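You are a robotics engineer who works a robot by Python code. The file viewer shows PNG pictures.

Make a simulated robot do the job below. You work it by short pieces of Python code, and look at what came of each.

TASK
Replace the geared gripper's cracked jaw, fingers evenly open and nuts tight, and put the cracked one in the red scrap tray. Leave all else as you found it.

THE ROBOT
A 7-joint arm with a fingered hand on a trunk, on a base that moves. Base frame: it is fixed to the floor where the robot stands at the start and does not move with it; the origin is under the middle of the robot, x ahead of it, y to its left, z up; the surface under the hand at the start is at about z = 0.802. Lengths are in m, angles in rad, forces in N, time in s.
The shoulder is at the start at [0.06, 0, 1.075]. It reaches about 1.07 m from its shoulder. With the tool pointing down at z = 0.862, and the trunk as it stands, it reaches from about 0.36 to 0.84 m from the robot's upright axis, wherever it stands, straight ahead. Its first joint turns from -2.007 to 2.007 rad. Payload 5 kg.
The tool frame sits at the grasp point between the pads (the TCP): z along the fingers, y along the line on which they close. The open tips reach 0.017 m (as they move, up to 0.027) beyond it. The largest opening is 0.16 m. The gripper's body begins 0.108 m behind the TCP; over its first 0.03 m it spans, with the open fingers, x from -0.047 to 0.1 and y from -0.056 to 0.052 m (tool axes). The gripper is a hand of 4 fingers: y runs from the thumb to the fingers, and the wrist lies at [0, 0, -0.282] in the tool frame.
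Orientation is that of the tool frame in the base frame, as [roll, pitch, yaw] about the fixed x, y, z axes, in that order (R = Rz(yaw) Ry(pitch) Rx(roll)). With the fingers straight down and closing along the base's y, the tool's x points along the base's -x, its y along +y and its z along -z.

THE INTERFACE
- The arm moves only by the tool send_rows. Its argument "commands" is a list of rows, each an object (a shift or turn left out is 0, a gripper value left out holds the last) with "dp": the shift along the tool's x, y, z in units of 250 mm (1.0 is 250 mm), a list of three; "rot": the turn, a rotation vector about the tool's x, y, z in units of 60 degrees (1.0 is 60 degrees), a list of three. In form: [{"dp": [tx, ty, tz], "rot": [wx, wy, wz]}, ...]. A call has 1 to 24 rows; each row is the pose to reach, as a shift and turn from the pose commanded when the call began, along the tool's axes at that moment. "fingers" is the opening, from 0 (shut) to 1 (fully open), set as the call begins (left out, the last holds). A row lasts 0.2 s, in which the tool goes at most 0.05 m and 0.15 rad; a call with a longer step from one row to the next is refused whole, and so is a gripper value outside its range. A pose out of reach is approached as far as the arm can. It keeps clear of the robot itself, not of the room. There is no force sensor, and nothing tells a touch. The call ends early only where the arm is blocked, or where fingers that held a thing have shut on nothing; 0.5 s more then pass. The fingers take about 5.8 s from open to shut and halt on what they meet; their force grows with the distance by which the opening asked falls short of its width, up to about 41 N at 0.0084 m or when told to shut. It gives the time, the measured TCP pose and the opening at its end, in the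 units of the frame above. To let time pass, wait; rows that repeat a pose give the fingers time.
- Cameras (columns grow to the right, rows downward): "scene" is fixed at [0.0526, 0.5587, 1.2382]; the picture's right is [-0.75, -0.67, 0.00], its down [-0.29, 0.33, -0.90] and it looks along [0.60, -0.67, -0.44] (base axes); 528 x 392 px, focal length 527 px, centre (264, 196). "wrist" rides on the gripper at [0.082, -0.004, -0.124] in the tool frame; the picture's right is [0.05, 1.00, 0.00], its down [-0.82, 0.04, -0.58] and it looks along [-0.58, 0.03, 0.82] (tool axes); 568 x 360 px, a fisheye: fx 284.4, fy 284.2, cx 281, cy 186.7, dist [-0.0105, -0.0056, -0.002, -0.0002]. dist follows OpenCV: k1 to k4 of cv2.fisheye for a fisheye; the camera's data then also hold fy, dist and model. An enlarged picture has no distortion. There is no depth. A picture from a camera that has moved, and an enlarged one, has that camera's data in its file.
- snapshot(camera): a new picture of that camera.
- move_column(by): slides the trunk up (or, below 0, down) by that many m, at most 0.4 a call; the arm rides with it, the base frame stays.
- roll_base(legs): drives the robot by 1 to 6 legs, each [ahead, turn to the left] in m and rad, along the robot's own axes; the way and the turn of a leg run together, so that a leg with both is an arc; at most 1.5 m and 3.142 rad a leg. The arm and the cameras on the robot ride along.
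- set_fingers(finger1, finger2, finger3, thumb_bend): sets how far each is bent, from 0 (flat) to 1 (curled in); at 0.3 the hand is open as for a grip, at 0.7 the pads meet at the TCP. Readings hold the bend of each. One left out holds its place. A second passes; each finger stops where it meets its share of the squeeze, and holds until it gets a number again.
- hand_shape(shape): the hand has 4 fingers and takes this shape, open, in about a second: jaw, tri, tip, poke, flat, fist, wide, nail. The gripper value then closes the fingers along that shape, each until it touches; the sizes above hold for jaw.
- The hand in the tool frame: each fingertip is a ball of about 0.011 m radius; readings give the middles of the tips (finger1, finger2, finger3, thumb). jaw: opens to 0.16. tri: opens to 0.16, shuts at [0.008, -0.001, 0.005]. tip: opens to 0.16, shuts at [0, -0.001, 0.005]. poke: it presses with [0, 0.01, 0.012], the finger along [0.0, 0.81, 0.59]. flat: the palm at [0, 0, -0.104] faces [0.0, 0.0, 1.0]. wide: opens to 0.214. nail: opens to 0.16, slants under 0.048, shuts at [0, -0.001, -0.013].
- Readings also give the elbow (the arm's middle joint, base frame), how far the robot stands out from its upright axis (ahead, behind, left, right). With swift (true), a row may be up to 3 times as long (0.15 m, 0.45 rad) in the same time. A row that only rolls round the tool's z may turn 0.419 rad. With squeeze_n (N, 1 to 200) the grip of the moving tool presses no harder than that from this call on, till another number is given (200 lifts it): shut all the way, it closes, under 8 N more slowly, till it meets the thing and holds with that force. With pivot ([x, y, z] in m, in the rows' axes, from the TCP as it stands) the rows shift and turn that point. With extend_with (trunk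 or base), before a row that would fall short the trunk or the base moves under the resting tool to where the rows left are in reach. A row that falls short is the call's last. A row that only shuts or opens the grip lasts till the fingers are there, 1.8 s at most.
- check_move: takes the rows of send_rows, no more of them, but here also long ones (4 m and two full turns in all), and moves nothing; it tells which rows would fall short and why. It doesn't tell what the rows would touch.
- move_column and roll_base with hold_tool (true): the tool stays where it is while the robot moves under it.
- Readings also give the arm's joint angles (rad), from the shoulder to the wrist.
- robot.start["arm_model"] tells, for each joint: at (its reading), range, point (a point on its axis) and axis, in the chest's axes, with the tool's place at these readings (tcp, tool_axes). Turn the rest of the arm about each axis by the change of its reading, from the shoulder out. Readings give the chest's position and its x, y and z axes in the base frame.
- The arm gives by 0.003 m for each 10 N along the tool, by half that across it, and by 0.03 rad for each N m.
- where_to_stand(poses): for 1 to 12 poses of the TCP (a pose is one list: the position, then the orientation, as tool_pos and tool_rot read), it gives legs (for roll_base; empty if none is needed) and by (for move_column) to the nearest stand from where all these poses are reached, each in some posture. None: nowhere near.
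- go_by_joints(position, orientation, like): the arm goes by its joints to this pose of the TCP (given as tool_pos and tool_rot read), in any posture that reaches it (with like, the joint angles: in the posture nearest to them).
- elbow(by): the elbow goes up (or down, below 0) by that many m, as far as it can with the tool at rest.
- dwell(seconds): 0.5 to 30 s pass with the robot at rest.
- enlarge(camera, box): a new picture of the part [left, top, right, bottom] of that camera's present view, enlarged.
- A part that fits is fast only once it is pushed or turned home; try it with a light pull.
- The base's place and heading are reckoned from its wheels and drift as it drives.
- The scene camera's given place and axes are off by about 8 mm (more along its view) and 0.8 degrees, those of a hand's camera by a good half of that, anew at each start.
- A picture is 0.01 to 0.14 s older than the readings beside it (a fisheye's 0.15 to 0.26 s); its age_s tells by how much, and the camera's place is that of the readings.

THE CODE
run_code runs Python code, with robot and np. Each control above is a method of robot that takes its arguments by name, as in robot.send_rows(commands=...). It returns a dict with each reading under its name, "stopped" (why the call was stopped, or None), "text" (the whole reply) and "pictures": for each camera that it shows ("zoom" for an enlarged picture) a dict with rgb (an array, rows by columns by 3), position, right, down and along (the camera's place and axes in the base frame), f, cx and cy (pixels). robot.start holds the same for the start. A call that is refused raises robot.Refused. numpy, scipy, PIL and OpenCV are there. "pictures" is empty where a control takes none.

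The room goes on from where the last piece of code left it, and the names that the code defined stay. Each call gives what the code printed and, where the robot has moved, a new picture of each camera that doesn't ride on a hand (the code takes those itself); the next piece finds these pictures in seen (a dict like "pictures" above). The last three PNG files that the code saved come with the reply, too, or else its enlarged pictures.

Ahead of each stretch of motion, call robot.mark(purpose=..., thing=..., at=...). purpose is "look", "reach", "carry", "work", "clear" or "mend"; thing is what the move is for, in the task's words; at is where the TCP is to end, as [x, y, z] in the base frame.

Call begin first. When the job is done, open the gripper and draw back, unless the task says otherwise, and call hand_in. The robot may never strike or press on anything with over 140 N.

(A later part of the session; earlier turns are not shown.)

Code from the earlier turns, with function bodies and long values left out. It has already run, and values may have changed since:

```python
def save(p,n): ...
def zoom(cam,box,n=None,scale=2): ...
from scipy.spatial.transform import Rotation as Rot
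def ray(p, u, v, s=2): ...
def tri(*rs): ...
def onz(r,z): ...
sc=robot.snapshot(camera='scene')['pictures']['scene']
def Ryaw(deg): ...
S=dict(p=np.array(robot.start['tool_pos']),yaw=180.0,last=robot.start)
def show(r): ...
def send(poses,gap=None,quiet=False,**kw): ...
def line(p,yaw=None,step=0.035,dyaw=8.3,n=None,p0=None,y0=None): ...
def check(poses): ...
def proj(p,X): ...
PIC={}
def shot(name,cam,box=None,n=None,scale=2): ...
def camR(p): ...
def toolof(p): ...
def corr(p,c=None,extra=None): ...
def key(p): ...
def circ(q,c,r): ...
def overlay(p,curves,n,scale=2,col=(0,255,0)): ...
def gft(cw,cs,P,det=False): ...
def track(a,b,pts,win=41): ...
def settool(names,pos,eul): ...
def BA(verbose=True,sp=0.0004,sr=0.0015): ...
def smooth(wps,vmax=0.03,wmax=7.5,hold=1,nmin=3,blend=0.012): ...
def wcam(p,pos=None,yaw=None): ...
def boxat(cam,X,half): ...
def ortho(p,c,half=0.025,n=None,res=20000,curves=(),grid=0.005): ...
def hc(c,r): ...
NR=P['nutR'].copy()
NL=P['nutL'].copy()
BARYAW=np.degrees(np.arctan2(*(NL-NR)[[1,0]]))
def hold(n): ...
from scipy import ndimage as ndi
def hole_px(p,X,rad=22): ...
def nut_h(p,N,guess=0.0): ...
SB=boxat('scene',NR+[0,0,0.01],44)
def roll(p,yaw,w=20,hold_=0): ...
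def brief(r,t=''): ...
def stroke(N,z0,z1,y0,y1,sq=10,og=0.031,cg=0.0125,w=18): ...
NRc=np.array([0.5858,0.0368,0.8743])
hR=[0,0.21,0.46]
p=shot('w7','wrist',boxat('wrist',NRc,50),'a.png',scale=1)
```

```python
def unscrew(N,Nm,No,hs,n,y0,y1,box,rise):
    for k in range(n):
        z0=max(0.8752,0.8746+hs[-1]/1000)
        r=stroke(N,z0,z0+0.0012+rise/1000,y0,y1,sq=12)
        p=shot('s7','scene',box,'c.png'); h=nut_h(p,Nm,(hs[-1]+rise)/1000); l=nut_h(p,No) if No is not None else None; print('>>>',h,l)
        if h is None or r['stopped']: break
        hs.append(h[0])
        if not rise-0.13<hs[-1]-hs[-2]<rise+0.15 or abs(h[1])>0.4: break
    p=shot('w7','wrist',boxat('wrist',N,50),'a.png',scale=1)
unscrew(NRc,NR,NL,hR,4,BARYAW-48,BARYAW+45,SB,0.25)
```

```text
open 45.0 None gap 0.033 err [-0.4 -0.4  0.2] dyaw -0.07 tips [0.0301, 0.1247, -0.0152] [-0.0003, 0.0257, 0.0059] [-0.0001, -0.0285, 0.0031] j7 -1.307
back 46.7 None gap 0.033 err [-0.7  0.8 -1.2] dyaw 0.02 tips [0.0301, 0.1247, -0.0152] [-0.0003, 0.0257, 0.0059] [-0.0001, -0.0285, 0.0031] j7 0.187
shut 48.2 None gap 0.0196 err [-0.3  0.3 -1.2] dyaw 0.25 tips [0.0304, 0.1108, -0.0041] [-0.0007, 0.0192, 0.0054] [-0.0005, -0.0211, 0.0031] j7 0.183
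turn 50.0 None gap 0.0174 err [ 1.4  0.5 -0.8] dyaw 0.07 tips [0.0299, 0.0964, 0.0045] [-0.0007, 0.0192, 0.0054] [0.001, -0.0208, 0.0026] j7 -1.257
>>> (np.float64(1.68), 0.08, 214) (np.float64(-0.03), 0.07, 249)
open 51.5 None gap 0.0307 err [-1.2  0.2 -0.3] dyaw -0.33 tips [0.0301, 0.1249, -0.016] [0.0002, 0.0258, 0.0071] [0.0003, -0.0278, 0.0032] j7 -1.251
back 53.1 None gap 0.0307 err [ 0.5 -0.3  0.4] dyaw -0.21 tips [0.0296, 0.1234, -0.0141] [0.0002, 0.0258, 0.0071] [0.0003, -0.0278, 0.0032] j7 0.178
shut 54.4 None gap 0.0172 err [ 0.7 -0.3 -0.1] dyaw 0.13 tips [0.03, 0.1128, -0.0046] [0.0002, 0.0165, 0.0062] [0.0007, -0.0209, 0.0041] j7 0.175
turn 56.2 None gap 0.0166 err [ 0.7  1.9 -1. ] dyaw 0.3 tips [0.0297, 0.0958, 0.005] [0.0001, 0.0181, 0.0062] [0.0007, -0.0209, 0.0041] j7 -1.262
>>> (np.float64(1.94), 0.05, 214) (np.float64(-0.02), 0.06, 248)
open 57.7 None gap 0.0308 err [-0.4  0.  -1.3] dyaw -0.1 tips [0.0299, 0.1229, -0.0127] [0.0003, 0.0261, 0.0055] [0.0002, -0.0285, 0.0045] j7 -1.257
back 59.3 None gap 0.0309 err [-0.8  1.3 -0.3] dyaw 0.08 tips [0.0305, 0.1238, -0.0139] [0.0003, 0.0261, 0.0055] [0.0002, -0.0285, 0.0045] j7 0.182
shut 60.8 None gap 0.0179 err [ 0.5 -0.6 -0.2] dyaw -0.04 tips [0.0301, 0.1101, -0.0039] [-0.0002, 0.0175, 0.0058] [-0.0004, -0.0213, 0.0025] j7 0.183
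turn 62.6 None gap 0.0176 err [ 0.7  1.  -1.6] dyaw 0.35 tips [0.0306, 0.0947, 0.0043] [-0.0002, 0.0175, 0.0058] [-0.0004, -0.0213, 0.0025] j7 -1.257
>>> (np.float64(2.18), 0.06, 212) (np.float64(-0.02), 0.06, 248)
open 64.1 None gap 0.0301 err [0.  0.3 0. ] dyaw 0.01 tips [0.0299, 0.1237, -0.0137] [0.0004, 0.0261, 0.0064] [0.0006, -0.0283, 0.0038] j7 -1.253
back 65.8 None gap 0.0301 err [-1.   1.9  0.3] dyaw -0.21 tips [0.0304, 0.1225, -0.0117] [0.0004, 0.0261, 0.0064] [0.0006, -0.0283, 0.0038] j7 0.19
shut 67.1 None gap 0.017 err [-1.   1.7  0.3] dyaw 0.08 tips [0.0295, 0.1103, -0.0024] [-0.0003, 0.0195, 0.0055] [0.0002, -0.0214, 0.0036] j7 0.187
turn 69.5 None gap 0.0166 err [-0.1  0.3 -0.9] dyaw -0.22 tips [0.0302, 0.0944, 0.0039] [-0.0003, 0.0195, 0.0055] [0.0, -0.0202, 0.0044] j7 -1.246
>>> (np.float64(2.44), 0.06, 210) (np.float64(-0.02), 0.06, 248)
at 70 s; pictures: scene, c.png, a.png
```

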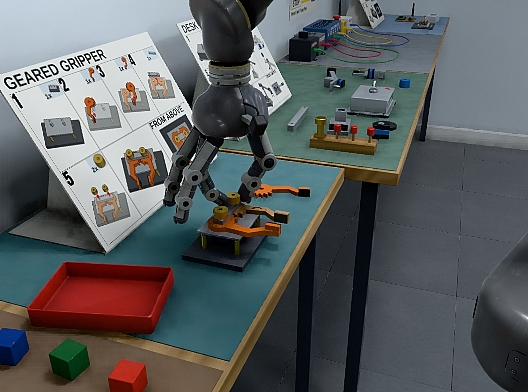

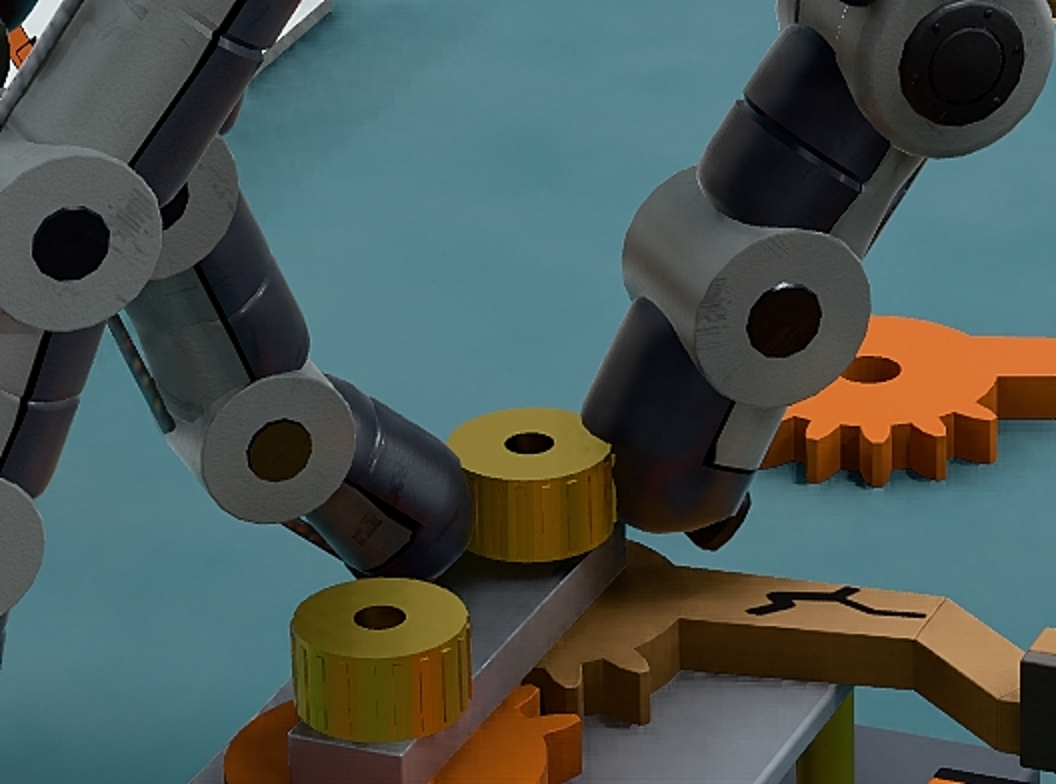

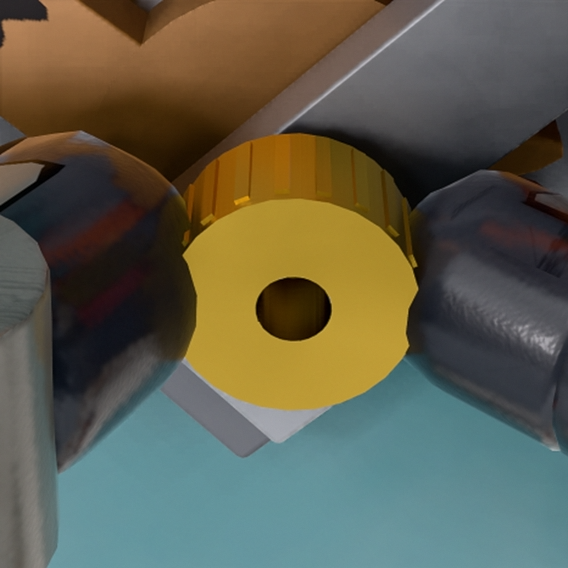

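```python
unscrew(NRc,NR,NL,hR,4,BARYAW-52,BARYAW+48,SB,0.27)
```

```text
open 71.0 None gap 0.0297 err [ 0.8  0.6 -0.2] dyaw -0.16 tips [0.0297, 0.1245, -0.014] [-0.0003, 0.0259, 0.0058] [0.0004, -0.0281, 0.0037] j7 -1.251
back 72.9 None gap 0.0303 err [ 0.4  0.2 -0.6] dyaw -0.11 tips [0.0294, 0.124, -0.0154] [-0.0003, 0.0259, 0.0058] [0.0004, -0.0281, 0.0037] j7 0.239
shut 74.2 None gap 0.0188 err [ 0.1  0.3 -0.8] dyaw 0.12 tips [0.0301, 0.1123, -0.0053] [-0.0001, 0.018, 0.0049] [0.0002, -0.0212, 0.0044] j7 0.236
turn 76.3 None gap 0.017 err [1.3 0.5 0.2] dyaw -0.07 tips [0.0296, 0.0938, 0.0052] [0.0003, 0.0193, 0.0061] [-0.0002, -0.0209, 0.0034] j7 -1.312
>>> (np.float64(2.68), 0.06, 206) (np.float64(-0.02), 0.06, 248)
open 77.8 None gap 0.0304 err [-0.2  0.8  0.5] dyaw -0.18 tips [0.0299, 0.1241, -0.0138] [-0.0001, 0.0263, 0.0075] [-0.0001, -0.0277, 0.0044] j7 -1.312
back 79.7 None gap 0.0303 err [0.1 0.4 1.8] dyaw 0.01 tips [0.0302, 0.122, -0.0115] [-0.0001, 0.0263, 0.0075] [-0.0001, -0.0277, 0.0044] j7 0.243
shut 81.2 None gap 0.0183 err [0.2 0.3 1.5] dyaw 0.12 tips [0.03, 0.1108, -0.0028] [0.0003, 0.0173, 0.0064] [-0.0001, -0.0221, 0.003] j7 0.241
turn 83.2 None gap 0.0184 err [ 1.4  0.5 -0.1] dyaw 0.28 tips [0.0297, 0.0949, 0.0036] [0.0002, 0.0179, 0.0063] [0.0002, -0.0211, 0.0023] j7 -1.302
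>>> (np.float64(2.95), 0.08, 207) (np.float64(-0.02), 0.06, 248)
open 84.7 None gap 0.0307 err [ 0.7 -0.1  0.7] dyaw 0.05 tips [0.0302, 0.1224, -0.0127] [-0.0004, 0.0256, 0.0064] [0.0006, -0.0288, 0.0038] j7 -1.3
back 87.0 None gap 0.0308 err [ 0.4  0.7 -0.2] dyaw 0.24 tips [0.0297, 0.1237, -0.0146] [-0.0004, 0.0256, 0.0064] [0.0006, -0.0288, 0.0038] j7 0.251
shut 88.5 None gap 0.0177 err [ 0.4  0.6 -0.5] dyaw 0.24 tips [0.0299, 0.1081, -0.003] [0.0004, 0.0185, 0.0059] [-0.0004, -0.0217, 0.0035] j7 0.25
turn 90.5 None gap 0.0172 err [ 1.8  0.6 -1.9] dyaw 0.1 tips [0.0297, 0.0951, 0.0046] [0.0004, 0.0185, 0.0059] [-0.0001, -0.0213, 0.0044] j7 -1.316
>>> (np.float64(3.2), 0.09, 212) (np.float64(-0.02), 0.06, 248)
open 92.0 None gap 0.0309 err [ 0.8  0.4 -0.5] dyaw -0.07 tips [0.0307, 0.1238, -0.0151] [0.0011, 0.0258, 0.0068] [0.0006, -0.0273, 0.0038] j7 -1.314
back 93.7 None gap 0.0309 err [ 0.3  0.8 -0.7] dyaw 0.01 tips [0.0302, 0.1248, -0.0154] [0.0011, 0.0258, 0.0068] [0.0006, -0.0273, 0.0038] j7 0.237
shut 95.0 None gap 0.0191 err [ 1.2  0.9 -1.8] dyaw 0.18 tips [0.0296, 0.1112, -0.0051] [-0.0008, 0.0183, 0.006] [0.0002, -0.0211, 0.0041] j7 0.234
turn 97.1 None gap 0.0177 err [ 0.6  0.2 -0.8] dyaw -0.13 tips [0.0307, 0.0988, 0.0032] [-0.0002, 0.0193, 0.0067] [0.0002, -0.0195, 0.0032] j7 -1.302
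>>> (np.float64(3.44), 0.06, 214) (np.float64(-0.02), 0.06, 248)
at 97 s; pictures: scene, c.png, a.png
```

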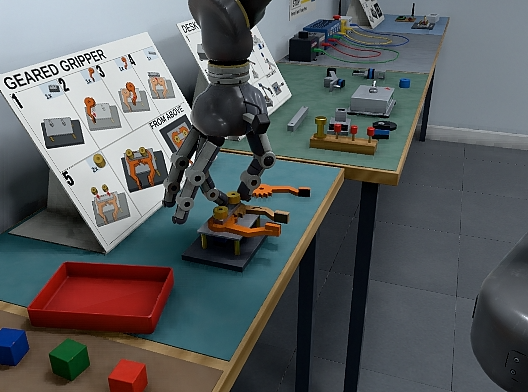

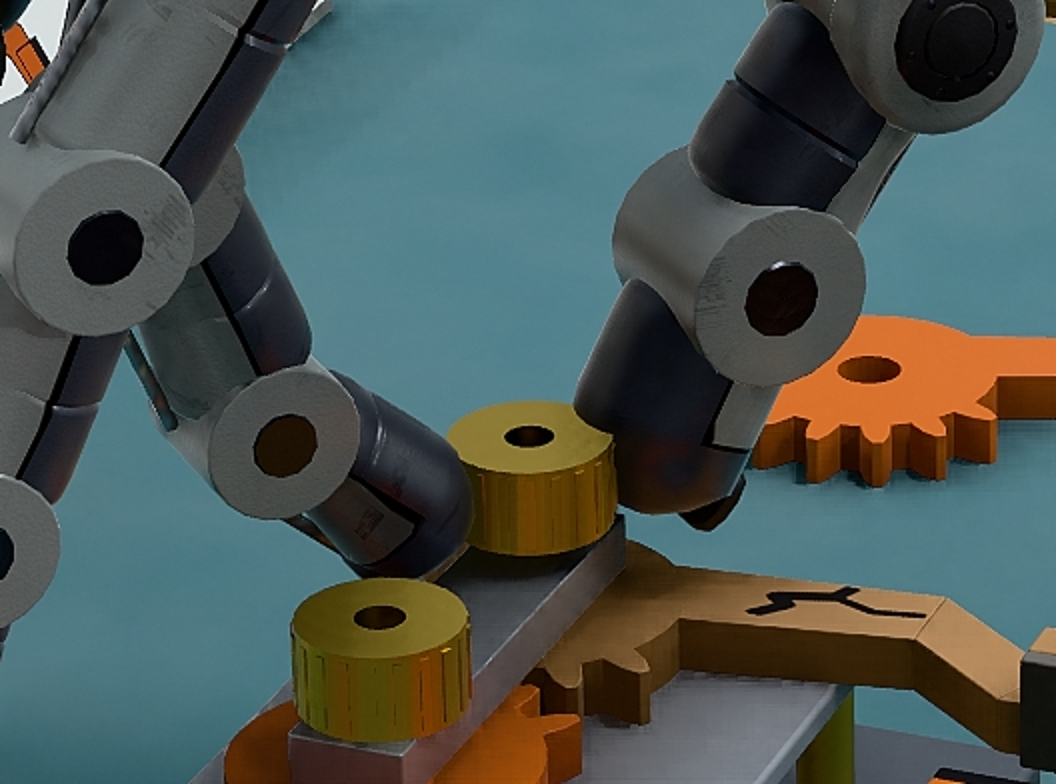

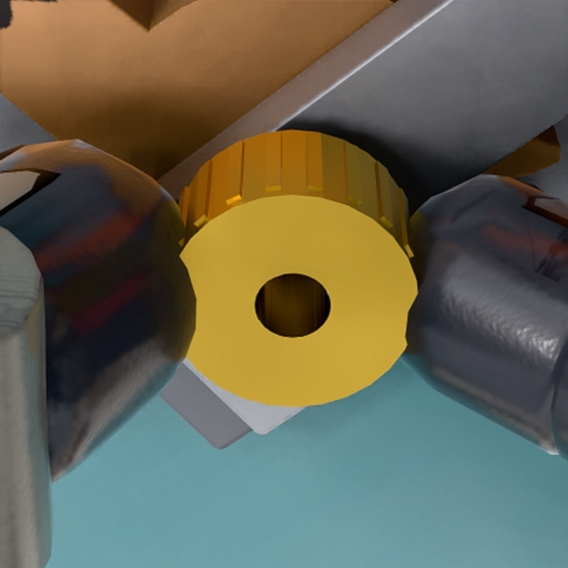

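```python
def brief(r,t=''):
    if r['stopped'] or t in('turn',): print(t,r['time'],r['stopped'],'gap',r['finger_gap'],'err',np.round((np.array(r['tool_pos'])-S['p'])*1000,1),'dyaw',round((np.degrees(r['tool_rot'][2])-S['yaw']+180)%360-180,2),'tips',r['fingertips'][1],r['fingertips'][3],'j7',r['joint angles'][6])
unscrew(NRc,NR,NL,hR,5,BARYAW-54,BARYAW+48,SB,0.27)
```

```text
turn 103.7 None gap 0.0184 err [ 2.2  1.5 -1.4] dyaw 0.22 tips [0.0003, 0.0179, 0.0066] [-0.0003, -0.021, 0.0029] j7 -1.3
>>> (np.float64(3.69), 0.04, 211) (np.float64(-0.02), 0.06, 248)
turn 110.3 None gap 0.0166 err [ 1.8  0.8 -0.4] dyaw -0.07 tips [0.0001, 0.0192, 0.0061] [0.0, -0.0202, 0.0035] j7 -1.306
>>> (np.float64(3.94), 0.04, 211) (np.float64(-0.02), 0.06, 248)
turn 117.0 None gap 0.0188 err [ 0.3 -0.5  0.5] dyaw 0.05 tips [-0.0006, 0.0177, 0.0064] [-0.0001, -0.0218, 0.0025] j7 -1.3
>>> (np.float64(6.6), -0.68, 216) (np.float64(-0.02), 0.06, 248)
at 117 s; pictures: scene, c.png, a.png
```

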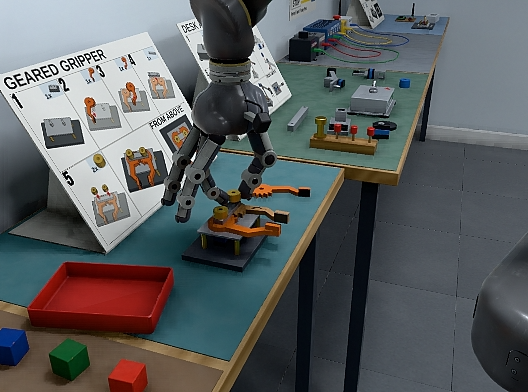

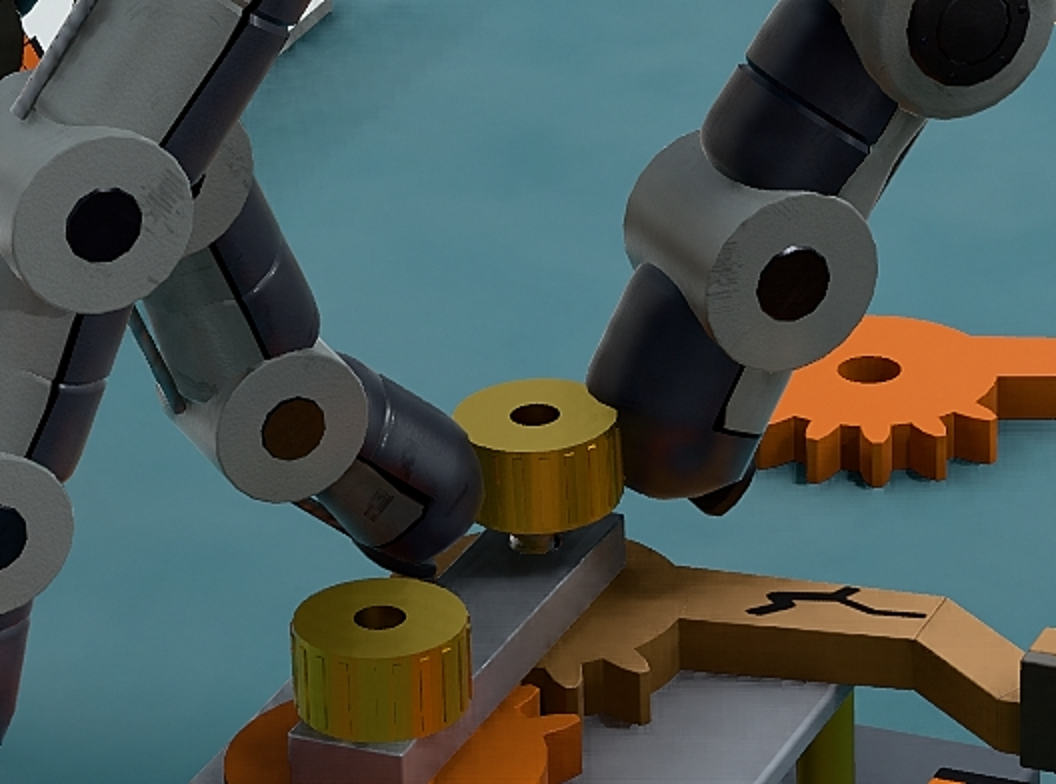

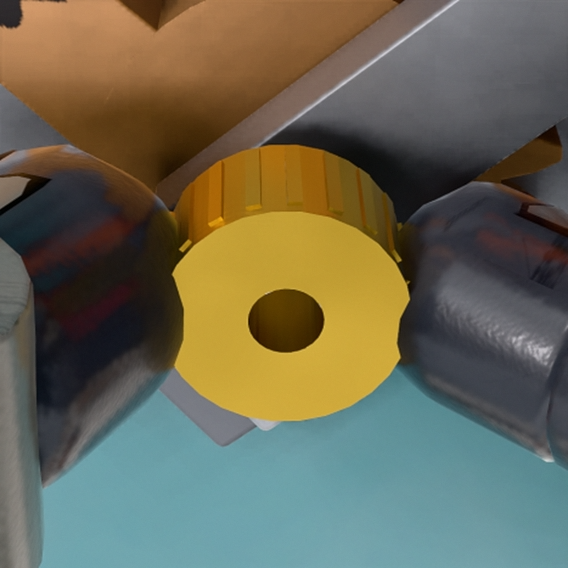

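```python
O=(NR+NL)/2; Vv=(NL-NR); Vv[2]=0; Vv/=np.linalg.norm(Vv); Uu=np.array([Vv[1],-Vv[0],0])
def B(u,v,z): return np.array([O[0],O[1],0])+u*Uu+v*Vv+[0,0,z]
def uv(X): return np.array([(X-O)@Uu,(X-O)@Vv,X[2]])
sc['cam']='scene'; q=corr(sc)
for n,(a,b,z) in dict(boardA=(106,252,.802),boardB=(217,158,.802),e1=(343,170,.802),e2=(229,361,.802),b1=(182,261,.802),b2=(242,272,.802),tA=(27,311,.83),tB=(57,263,.83),tC=(173,268,.83),tD=(155,319,.83)).items(): print(n,uv(onz(ray(q,a,b,1),z)))
PR=B(0.095,-0.115,0.826); print(PR)
path=smooth([((NRc[0],NRc[1],0.915),S['yaw']),(B(0.085,-0.105,0.90),BARYAW+86),((PR[0],PR[1],0.845),BARYAW+90)],vmax=0.022,hold=0,blend=0.018)
path+=line(PR,BARYAW+90,p0=path[-1][0],y0=BARYAW+90,n=3); path+=[path[-1]]*2
print(len(path),check(path[:24])['text'])
robot.mark(purpose='carry',thing='first nut, to the mat',at=[float(PR[0]),float(PR[1]),0.82])
r=send(path)
p=shot('s8','scene',boxat('scene',PR,44),'c.png')
p=shot('w8','wrist',boxat('wrist',PR,50),'a.png',scale=1)
p=shot('s8g','scene',SB,'b.png')
```

```text
boardA [0.1683 0.0923 0.802 ]
boardB [ 0.1702 -0.3235  0.802 ]
e1 [-0.1084 -0.3536  0.802 ]
e2 [-0.1074  0.2426  0.802 ]
b1 [0.0445 0.074  0.802 ]
b2 [-0.0524  0.0697  0.802 ]
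tA [0.1484 0.277  0.83  ]
tB [0.186  0.1771 0.83  ]
tC [0.0255 0.1315 0.83  ]
tD [-0.0079  0.2357  0.83  ]
[ 0.7078 -0.0133  0.826 ]
16 every row is in reach
fingertips at the last pose, as now bent (base frame): [[0.645, 0.065, 0.822], [0.701, 0.004, 0.82], [0.7, 0.088, 0.822], [0.716, -0.033, 0.823]]
{'time': 120.3, 'stopped': None, 'tool_pos': [0.7085, -0.0133, 0.826], 'tool_rot': [3.139, -0.003, -2.771], 'finger_gap': 0.0188, 'fingertips': [[0.0295, 0.0949, 0.0039], [-0.0006, 0.0177, 0.0064], [-0.0297, 0.0968, 0.004], [-0.0001, -0.0218, 0.0025]], 'bend': [0.27, 0.66, 0.25, 0.65], 'joint angles': [0.206, 0.841, 0.288, 1.389, -0.565, 1.115, -2.098]}
 cmd [ 0.7078 -0.0133  0.826 ] 201.40774364534315  err mm [0.7018 0.0211 0.    ]
at 120 s; pictures: scene, c.png, a.png, b.png
```

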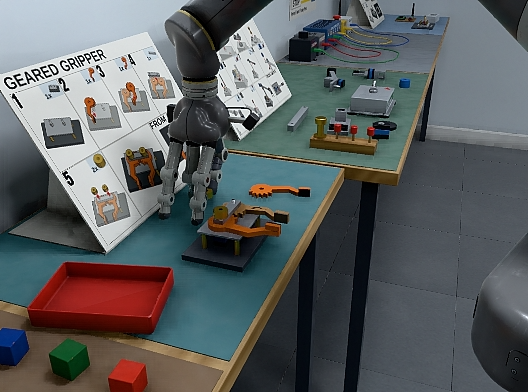

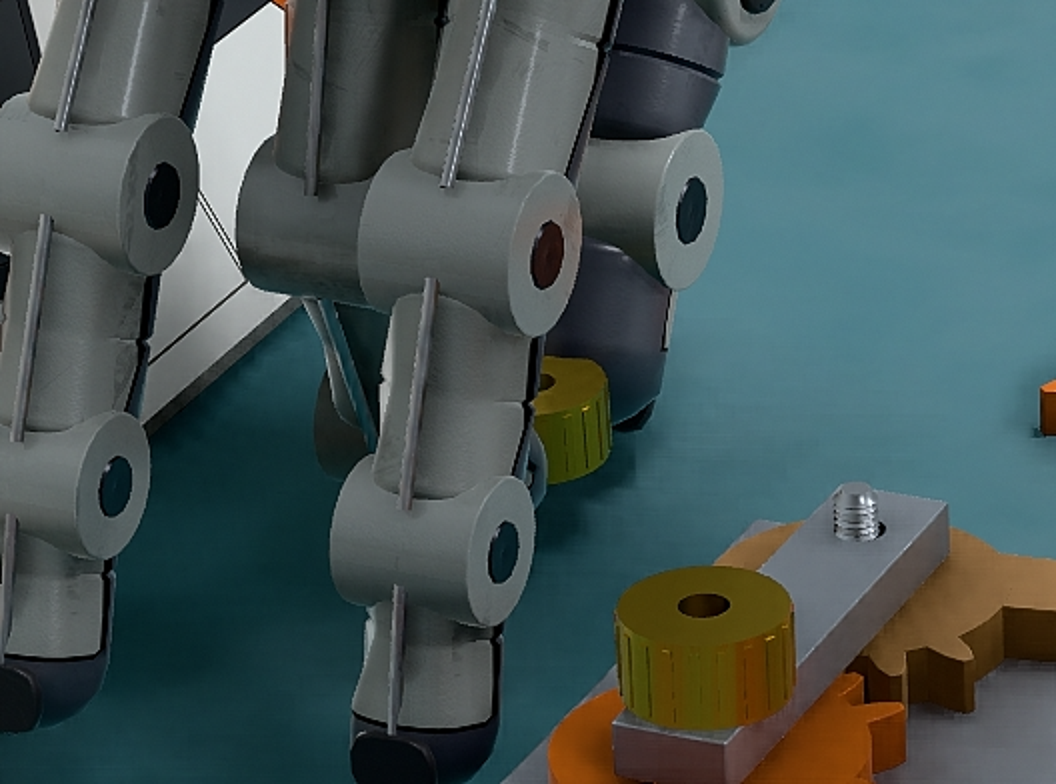

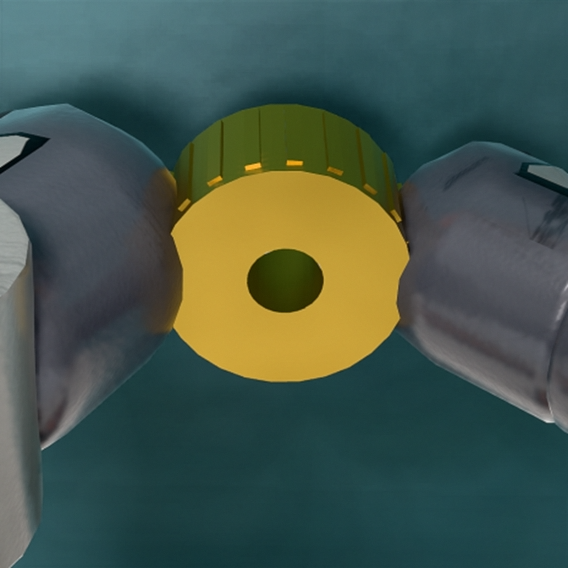

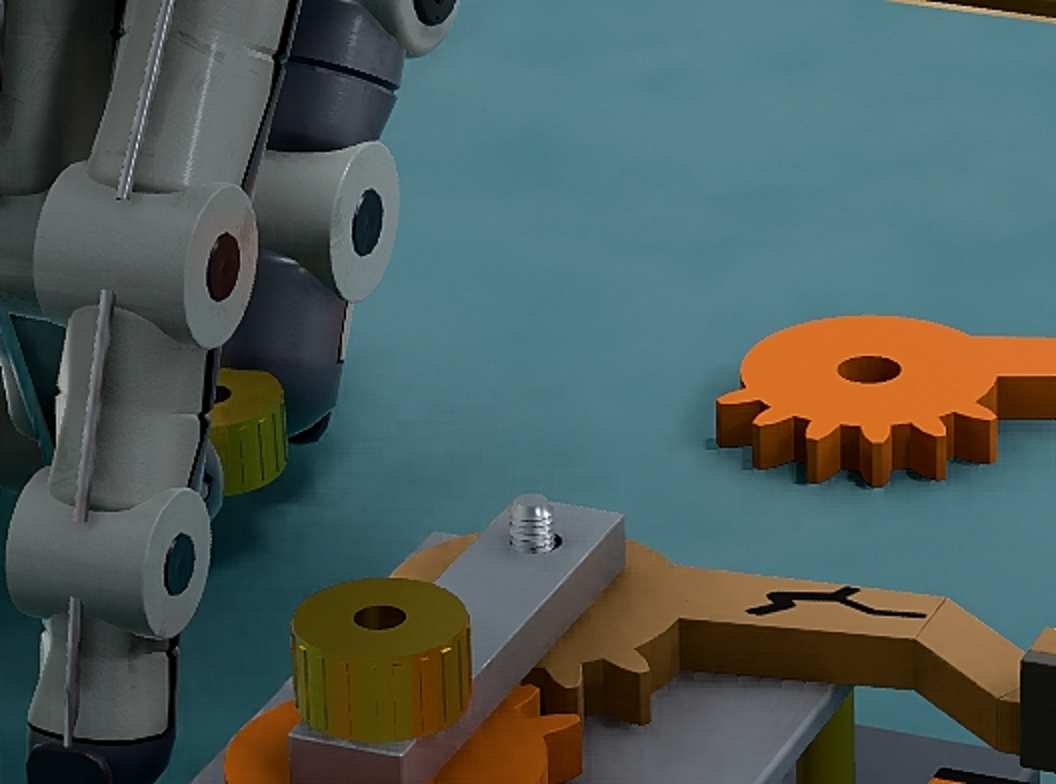

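```python
r=send(line((PR[0],PR[1],0.8175),n=3)+[(np.array([PR[0],PR[1],0.8175]),S['yaw'])])
p=shot('s9','scene',boxat('scene',PR,44),'c.png')
p=shot('w9','wrist',boxat('wrist',S['p'],50),'a.png',scale=1)
pts=[(690,210),(590,400),(503,552),(115,485),(548,252)]
print(track('s8','s9',pts,21)-np.array(pts))
q=corr(PIC['s9']); print((proj(q,PR-[0,0,0.001])-proj(q,PR))*2)
```

```text
{'time': 121.2, 'stopped': None, 'tool_pos': [0.7077, -0.0141, 0.8199], 'tool_rot': [-3.139, 0.001, -2.771], 'finger_gap': 0.019, 'fingertips': [[0.0295, 0.0949, 0.0039], [-0.0006, 0.0177, 0.0064], [-0.0297, 0.0968, 0.004], [-0.0001, -0.0218, 0.0025]], 'bend': [0.27, 0.66, 0.25, 0.65], 'joint angles': [0.206, 0.846, 0.288, 1.395, -0.564, 1.098, -2.089]}
 cmd [ 0.7078 -0.0133  0.8175] 201.40774364534315  err mm [-0.0982 -0.7789  2.4   ]
[[ 5.4322 35.6153]
 [ 5.5773 35.7632]
 [ 7.1126 40.7642]
 [ 7.9315 39.9467]
 [ 7.3345 41.1727]]
[[0.327  5.9017]]
at 121 s; pictures: scene, c.png, a.png
```

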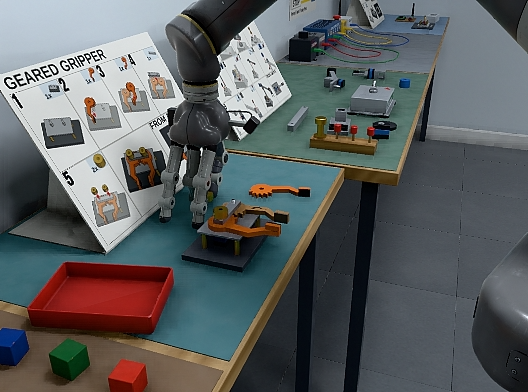

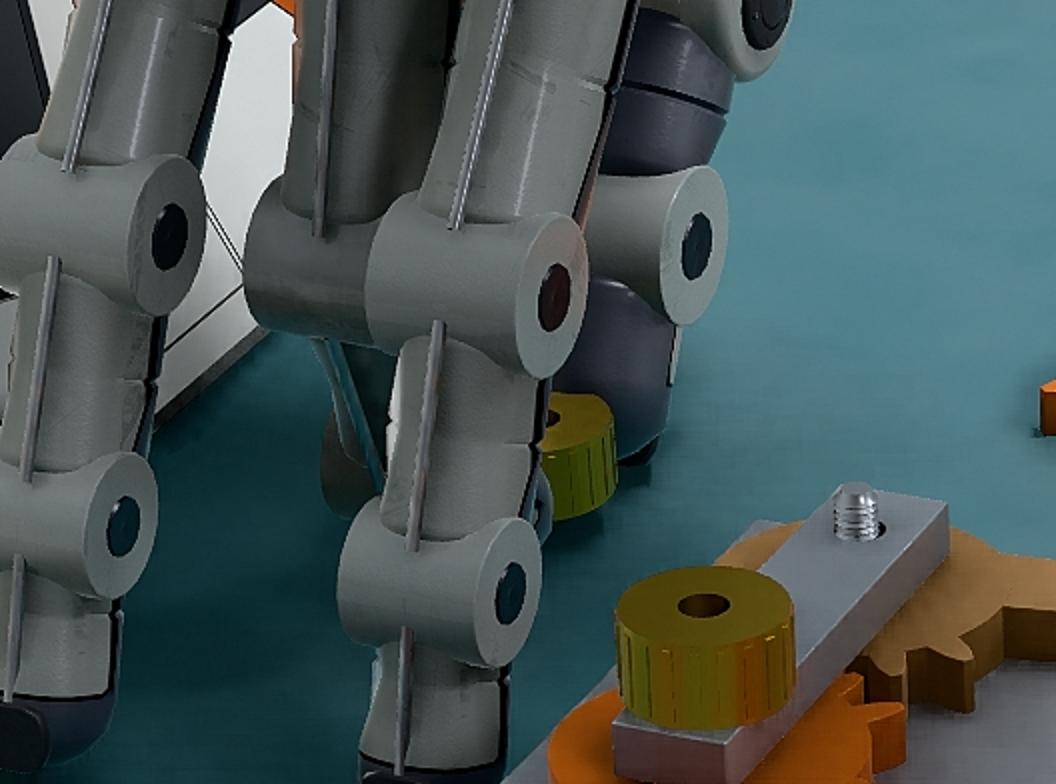

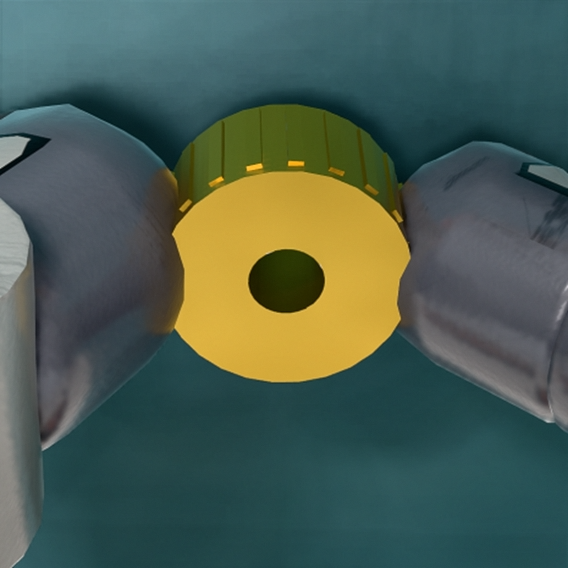

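```python
robot.mark(purpose='clear',thing='first nut',at=[float(PR[0]),float(PR[1]),0.82])
r=send([(np.array([PR[0],PR[1],0.8195]),S['yaw'])]*4,gap=0.031)
p=shot('s10','scene',boxat('scene',PR,44),'c.png')
p=shot('w10','wrist',boxat('wrist',S['p'],50),'a.png',scale=1)
c=np.array([PR[0],PR[1],0.814]); ortho(p,c,0.02,'b.png',curves=[hc(c,0.011),hc(c,0.0033)]);
```

```text
{'time': 122.5, 'stopped': None, 'tool_pos': [0.7078, -0.0138, 0.8202], 'tool_rot': [-3.141, 0.001, -2.771], 'finger_gap': 0.0348, 'fingertips': [[0.0299, 0.1218, -0.0117], [-0.0007, 0.0273, 0.0058], [-0.0301, 0.1198, -0.0113], [-0.0006, -0.0309, 0.0036]], 'bend': [0.04, 0.62, 0.06, 0.61], 'joint angles': [0.206, 0.846, 0.288, 1.395, -0.564, 1.101, -2.091]}
 cmd [ 0.7078 -0.0133  0.8195] 201.40774364534315  err mm [ 0.0018 -0.4789  0.7   ]
at 122 s; pictures: scene, c.png, a.png, b.png
```

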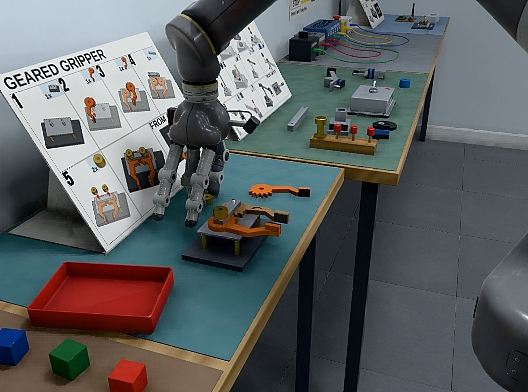

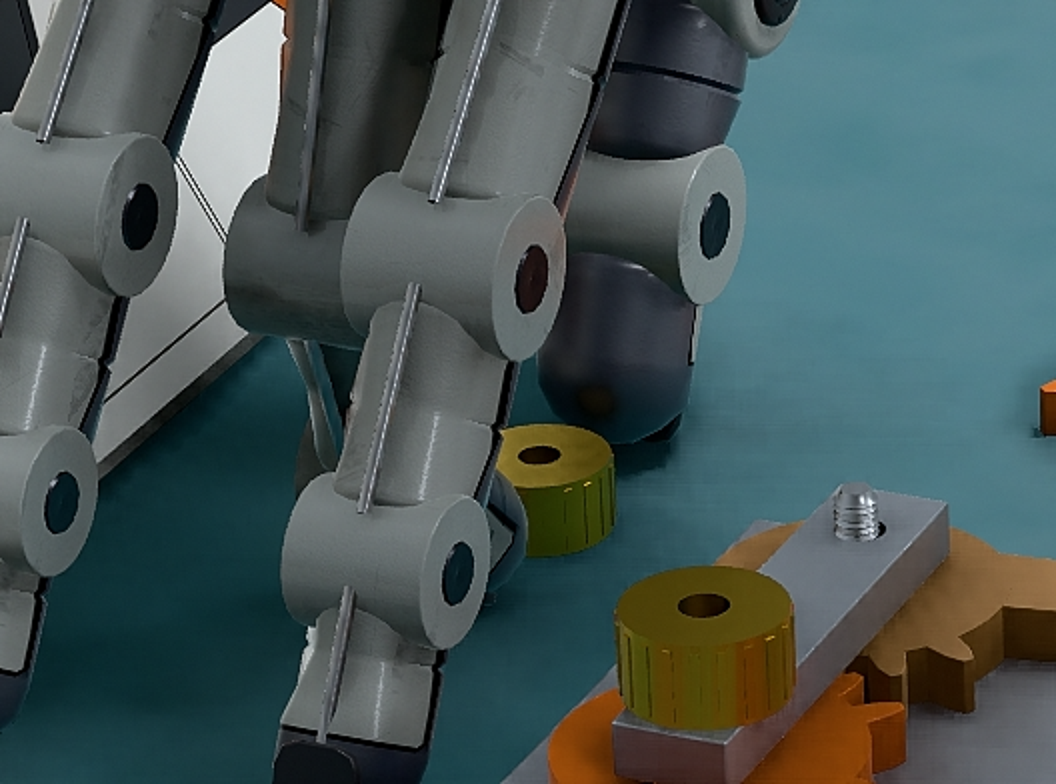

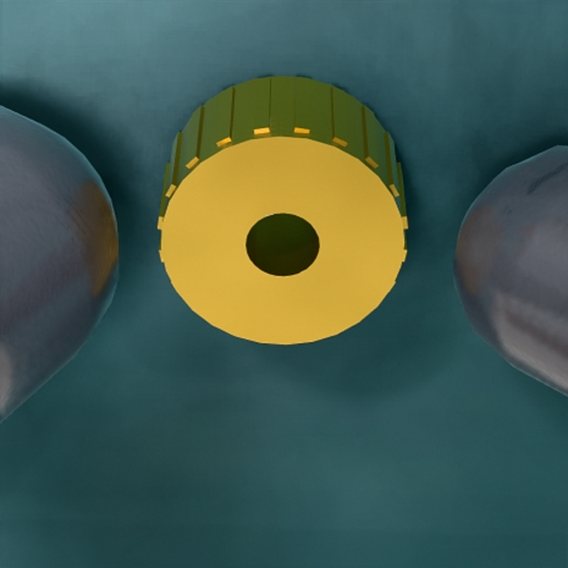

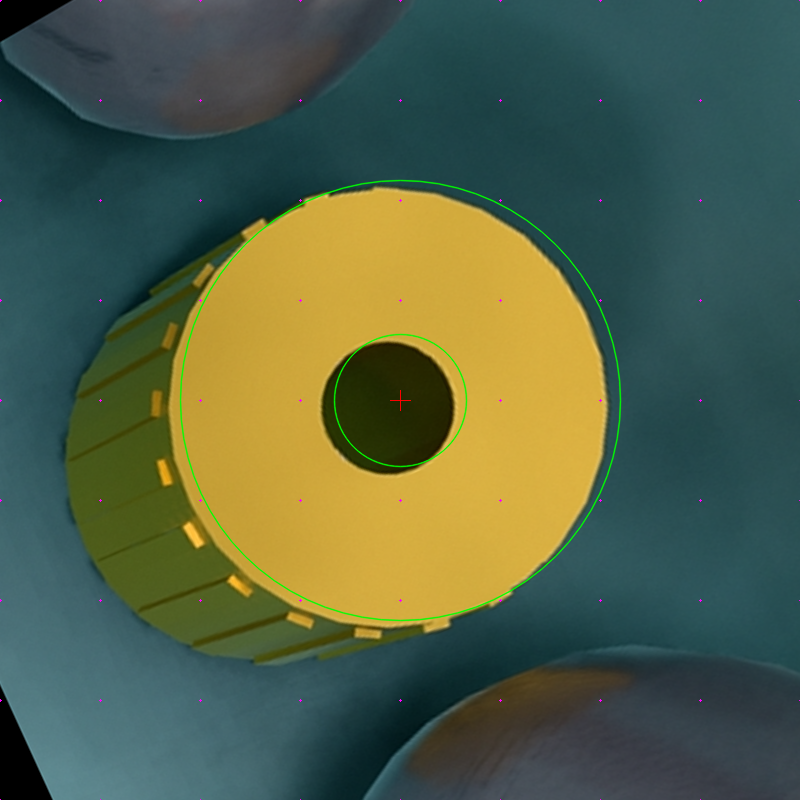

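```python
NLc=NL+(NRc-NR)
robot.mark(purpose='reach',thing='second nut',at=[float(NLc[0]),float(NLc[1]),0.876])
path=smooth([((PR[0],PR[1],0.865),S['yaw']),(B(0.055,-0.06,0.912),BARYAW+62),((NLc[0],NLc[1],0.91),BARYAW-25),((NLc[0],NLc[1],0.897),BARYAW-45)],vmax=0.025,wmax=8.2,hold=1,blend=0.02)
print(len(path))
r=send(path[:24],gap=0.032)
p=shot('w11','wrist',boxat('wrist',NLc,50))
ortho(p,NLc,0.02,'b.png',curves=[hc(NLc,0.011),hc(NLc,0.0033)]);
p=shot('w11R','wrist',boxat('wrist',NR-[0,0,0.01],50),'a.png',scale=1)
p=shot('s11','scene',boxat('scene',PR,44),'c.png',scale=1)
```

```text
21
STOPPED time: 123.2
tool_pos: [0.7085, -0.0133, 0.8382]
tool_rot: [3.138, -0.002, -2.771]
finger_gap: 0.0314
shape: tip
bend: [0.02, 0.62, 0.02, 0.62]
fingertips: [[0.0306, 0.1233, -0.0139], [-0.0007, 0.0273, 0.0058], [-0.0296, 0.1243, -0.0151], [-0.0004, -0.0285, 0.0038]]
joint angles: [0.208, 0.819, 0.291, 1.391, -0.567, 1.136, -2.108]
elbow: [0.3634, -0.0548, 1.3131]
joints allow a turn about the tool's z of: [6.283, -1.047]
trunk travel left (down, up): [-0.684, 0.306]
robot x, y, heading: [0.0007, -0.0014, 0.001]
stands out: [0.764, 0.302, 0.345, 0.345]
chest position: [0.0012, -0.0003, 1.074]
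chest axes: [[1.0, 0.0, -0.0004], [0.0, 1.0, -0.0001], [0.0004, 0.0001, 1.0]]
stopped in row 2: the held thing left the tool; the commanded pose is now the measured one
{'time': 123.2, 'stopped': 'stopped in row 2: the held thing left the tool; the commanded pose is now the measured one', 'tool_pos': [0.7085, -0.0133, 0.8382], 'tool_rot': [3.138, -0.002, -2.771], 'finger_gap': 0.0314, 'fingertips': [[0.0306, 0.1233, -0.0139], [-0.0007, 0.0273, 0.0058], [-0.0296, 0.1243, -0.0151], [-0.0004, -0.0285, 0.0038]], 'bend': [0.02, 0.62, 0.02, 0.62], 'joint angles': [0.208, 0.819, 0.291, 1.391, -0.567, 1.136, -2.108]}
 cmd [0.5683 0.0814 0.897 ] 66.40774364534316  err mm [140.186  -94.7012 -58.8   ]
at 123 s; pictures: scene, b.png, a.png, c.png
```

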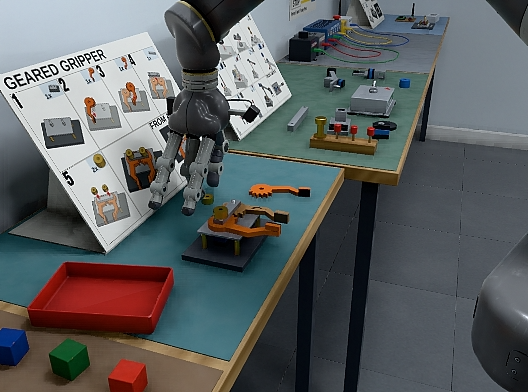

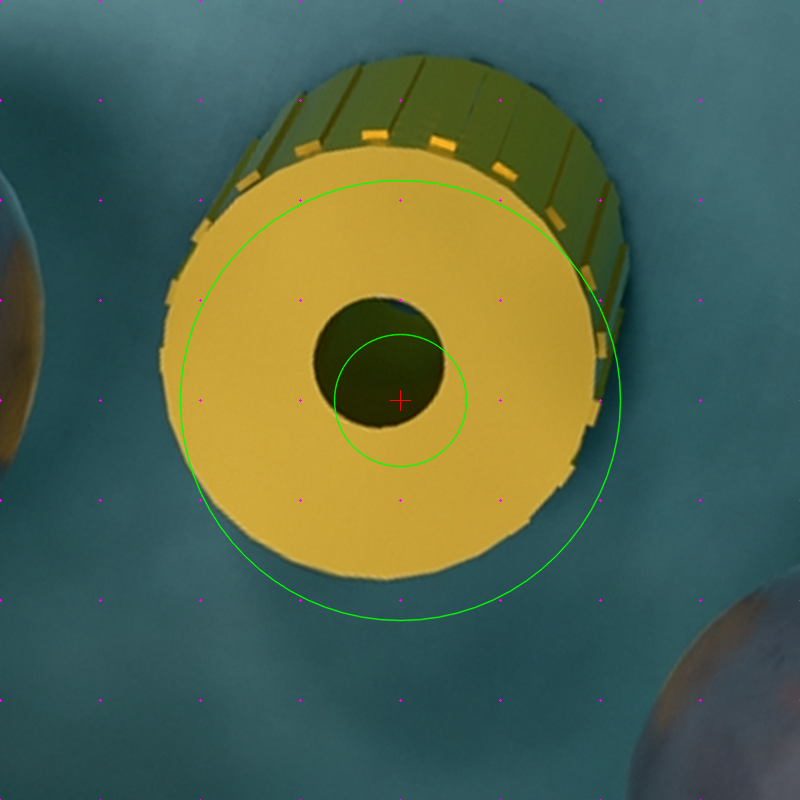

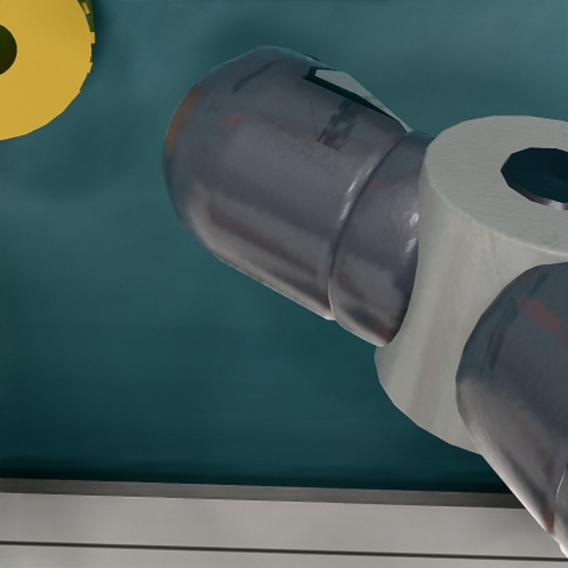

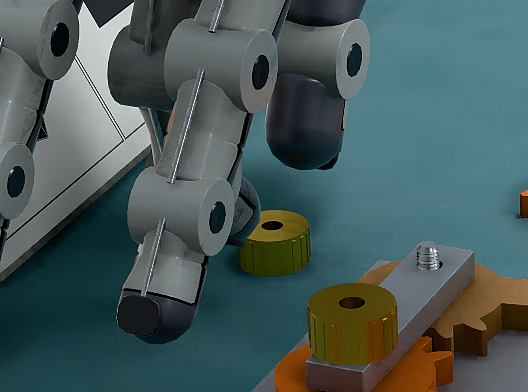

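```python
def resync(r):
    p=robot.snapshot(camera='wrist')['pictures']['wrist']; tp,Rt=toolof(p); e=Rot.from_matrix(Rt).as_euler('xyz')
    print('resync',tp,e,r['tool_pos'],r['tool_rot'])
    S['p']=(tp+2*np.array(r['tool_pos']))/3
    return np.degrees((e[2]+2*r['tool_rot'][2])/3)
S['yaw']=resync(r)+360; print(S['p'],S['yaw'])
path=smooth([((S['p'][0],S['p'][1],0.868),S['yaw']),(B(0.055,-0.06,0.912),BARYAW+62),((NLc[0],NLc[1],0.91),BARYAW-25),((NLc[0],NLc[1],0.897),BARYAW-45)],vmax=0.025,wmax=8.2,hold=1,blend=0.02)
r=send(path[:24])
p=shot('w11','wrist',boxat('wrist',NLc,50))
ortho(p,NLc,0.02,'b.png',curves=[hc(NLc,0.011),hc(NLc,0.0033)]);
p=shot('w11R','wrist',boxat('wrist',NR-[0,0,0.01],50),'a.png',scale=1)
p=shot('s11','scene',boxat('scene',PR,44),'c.png',scale=1)
```

```text
resync [ 0.7086 -0.013   0.8395] [ 3.1405 -0.0017 -2.7709] [0.7085, -0.0133, 0.8382] [3.138, -0.002, -2.771]
[ 0.7085 -0.0132  0.8386] 201.23551887528282
{'time': 127.7, 'stopped': None, 'tool_pos': [0.568, 0.0807, 0.8958], 'tool_rot': [-3.141, 0.002, 1.162], 'finger_gap': 0.0325, 'fingertips': [[0.0295, 0.1249, -0.015], [-0.0007, 0.0273, 0.0058], [-0.0296, 0.1243, -0.0151], [-0.0004, -0.0285, 0.0038]], 'bend': [0.02, 0.62, 0.02, 0.62], 'joint angles': [-0.26, 0.426, -0.12, 1.878, -0.197, 0.984, 0.255]}
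 cmd [0.5683 0.0814 0.897 ] 66.40774364534316  err mm [-0.314  -0.7012 -1.2   ]
at 128 s; pictures: scene, b.png, a.png, c.png
```

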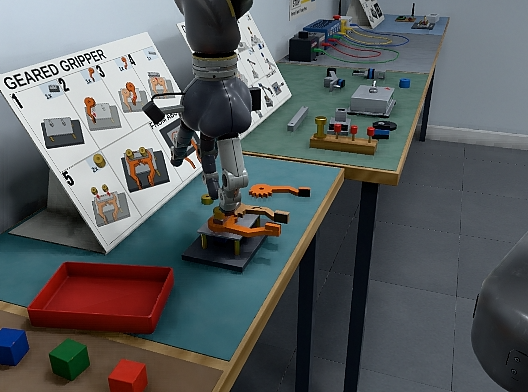

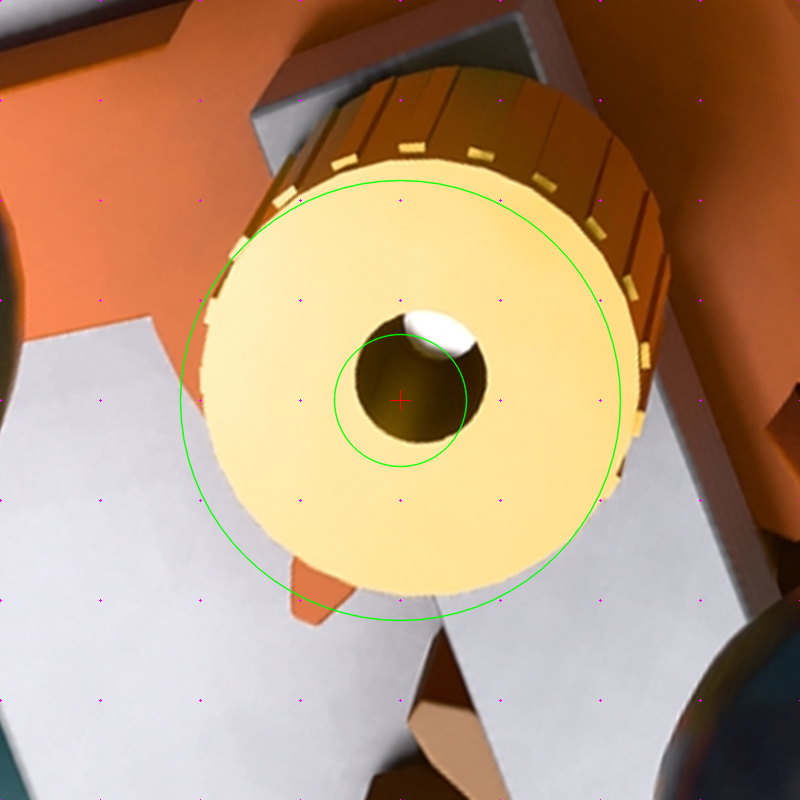

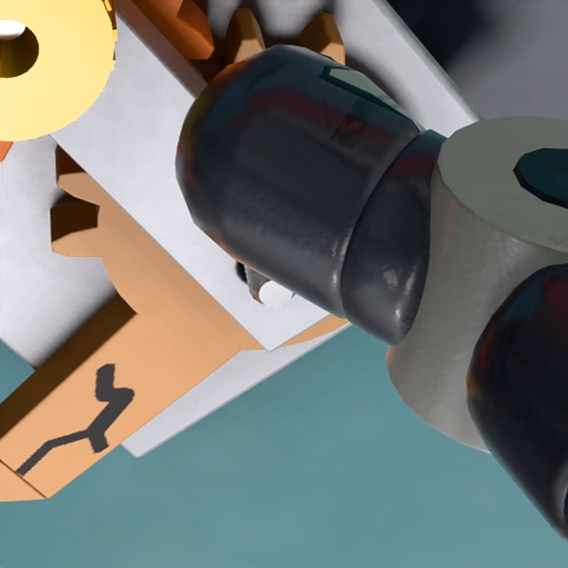

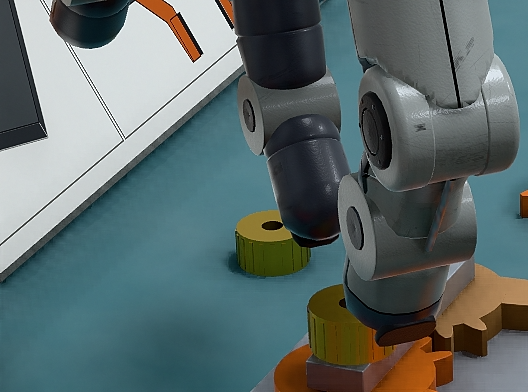

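```python
S['p']=S['p']-np.array([0.0009,0.0006,0])
brief(send(smooth([((NLc[0],NLc[1],0.8758),BARYAW-45)],vmax=0.012,hold=0),quiet=True),'turn')
brief(send(hold(1),gap=0.0125,squeeze_n=20,quiet=True),'turn')
p=shot('w12a','wrist',boxat('wrist',NLc,50)); ortho(p,NLc,0.02,'a.png',curves=[hc(NLc,0.011),hc(NLc,0.0033)],res=14000);
robot.mark(purpose='work',thing='second nut (unscrew)',at=[float(NLc[0]),float(NLc[1]),0.876])
brief(send(smooth([((NLc[0],NLc[1],0.876),BARYAW+45)],wmax=14,hold=1),quiet=True),'turn')
p=shot('w12','wrist',boxat('wrist',NLc,50)); ortho(p,NLc,0.02,'b.png',curves=[hc(NLc,0.011),hc(NLc,0.0033)],res=14000);
SBL=boxat('scene',O+[0,0,0.002],44)
p=shot('s12','scene',SBL,'c.png'); print(nut_h(p,NL)); print(S['last']['text'])
```

```text
turn 128.8 None gap 0.0325 err [-0.   1.  -1.1] dyaw 0.17 tips [-0.0007, 0.0273, 0.0058] [-0.0004, -0.0285, 0.0038] j7 0.267
turn 130.1 None gap 0.0187 err [-0.4  1.4 -0.5] dyaw 0.28 tips [0.0005, 0.0193, 0.0063] [0.0001, -0.021, 0.0043] j7 0.267
turn 132.9 None gap 0.0178 err [-0.5  1.6 -0.2] dyaw -0.05 tips [-0.0006, 0.0178, 0.0059] [0.0001, -0.021, 0.0043] j7 -1.129
(np.float64(0.21), 0.02, 244)
time: 132.9
tool_pos: [0.5678, 0.083, 0.8758]
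tool_rot: [3.141, 0.002, 2.729]
finger_gap: 0.0178
shape: tip
bend: [0.26, 0.67, 0.27, 0.65]
fingertips: [[0.0297, 0.0954, 0.0037], [-0.0006, 0.0178, 0.0059], [-0.0295, 0.095, 0.0049], [0.0001, -0.021, 0.0043]]
joint angles: [0.024, 0.466, 0.225, 1.89, -0.387, 0.932, -1.129]
elbow: [0.2665, 0.0043, 1.4047]
joints allow a turn about the tool's z of: [6.109, -2.269]
trunk travel left (down, up): [-0.684, 0.306]
robot x, y, heading: [0.0007, -0.0014, 0.001]
stands out: [0.649, 0.302, 0.345, 0.345]
chest position: [0.0011, -0.0003, 1.074]
chest axes: [[1.0, 0.0, -0.0003], [0.0, 1.0, -0.0001], [0.0003, 0.0001, 1.0]]
at 133 s; pictures: scene, a.png, b.png, c.png
```

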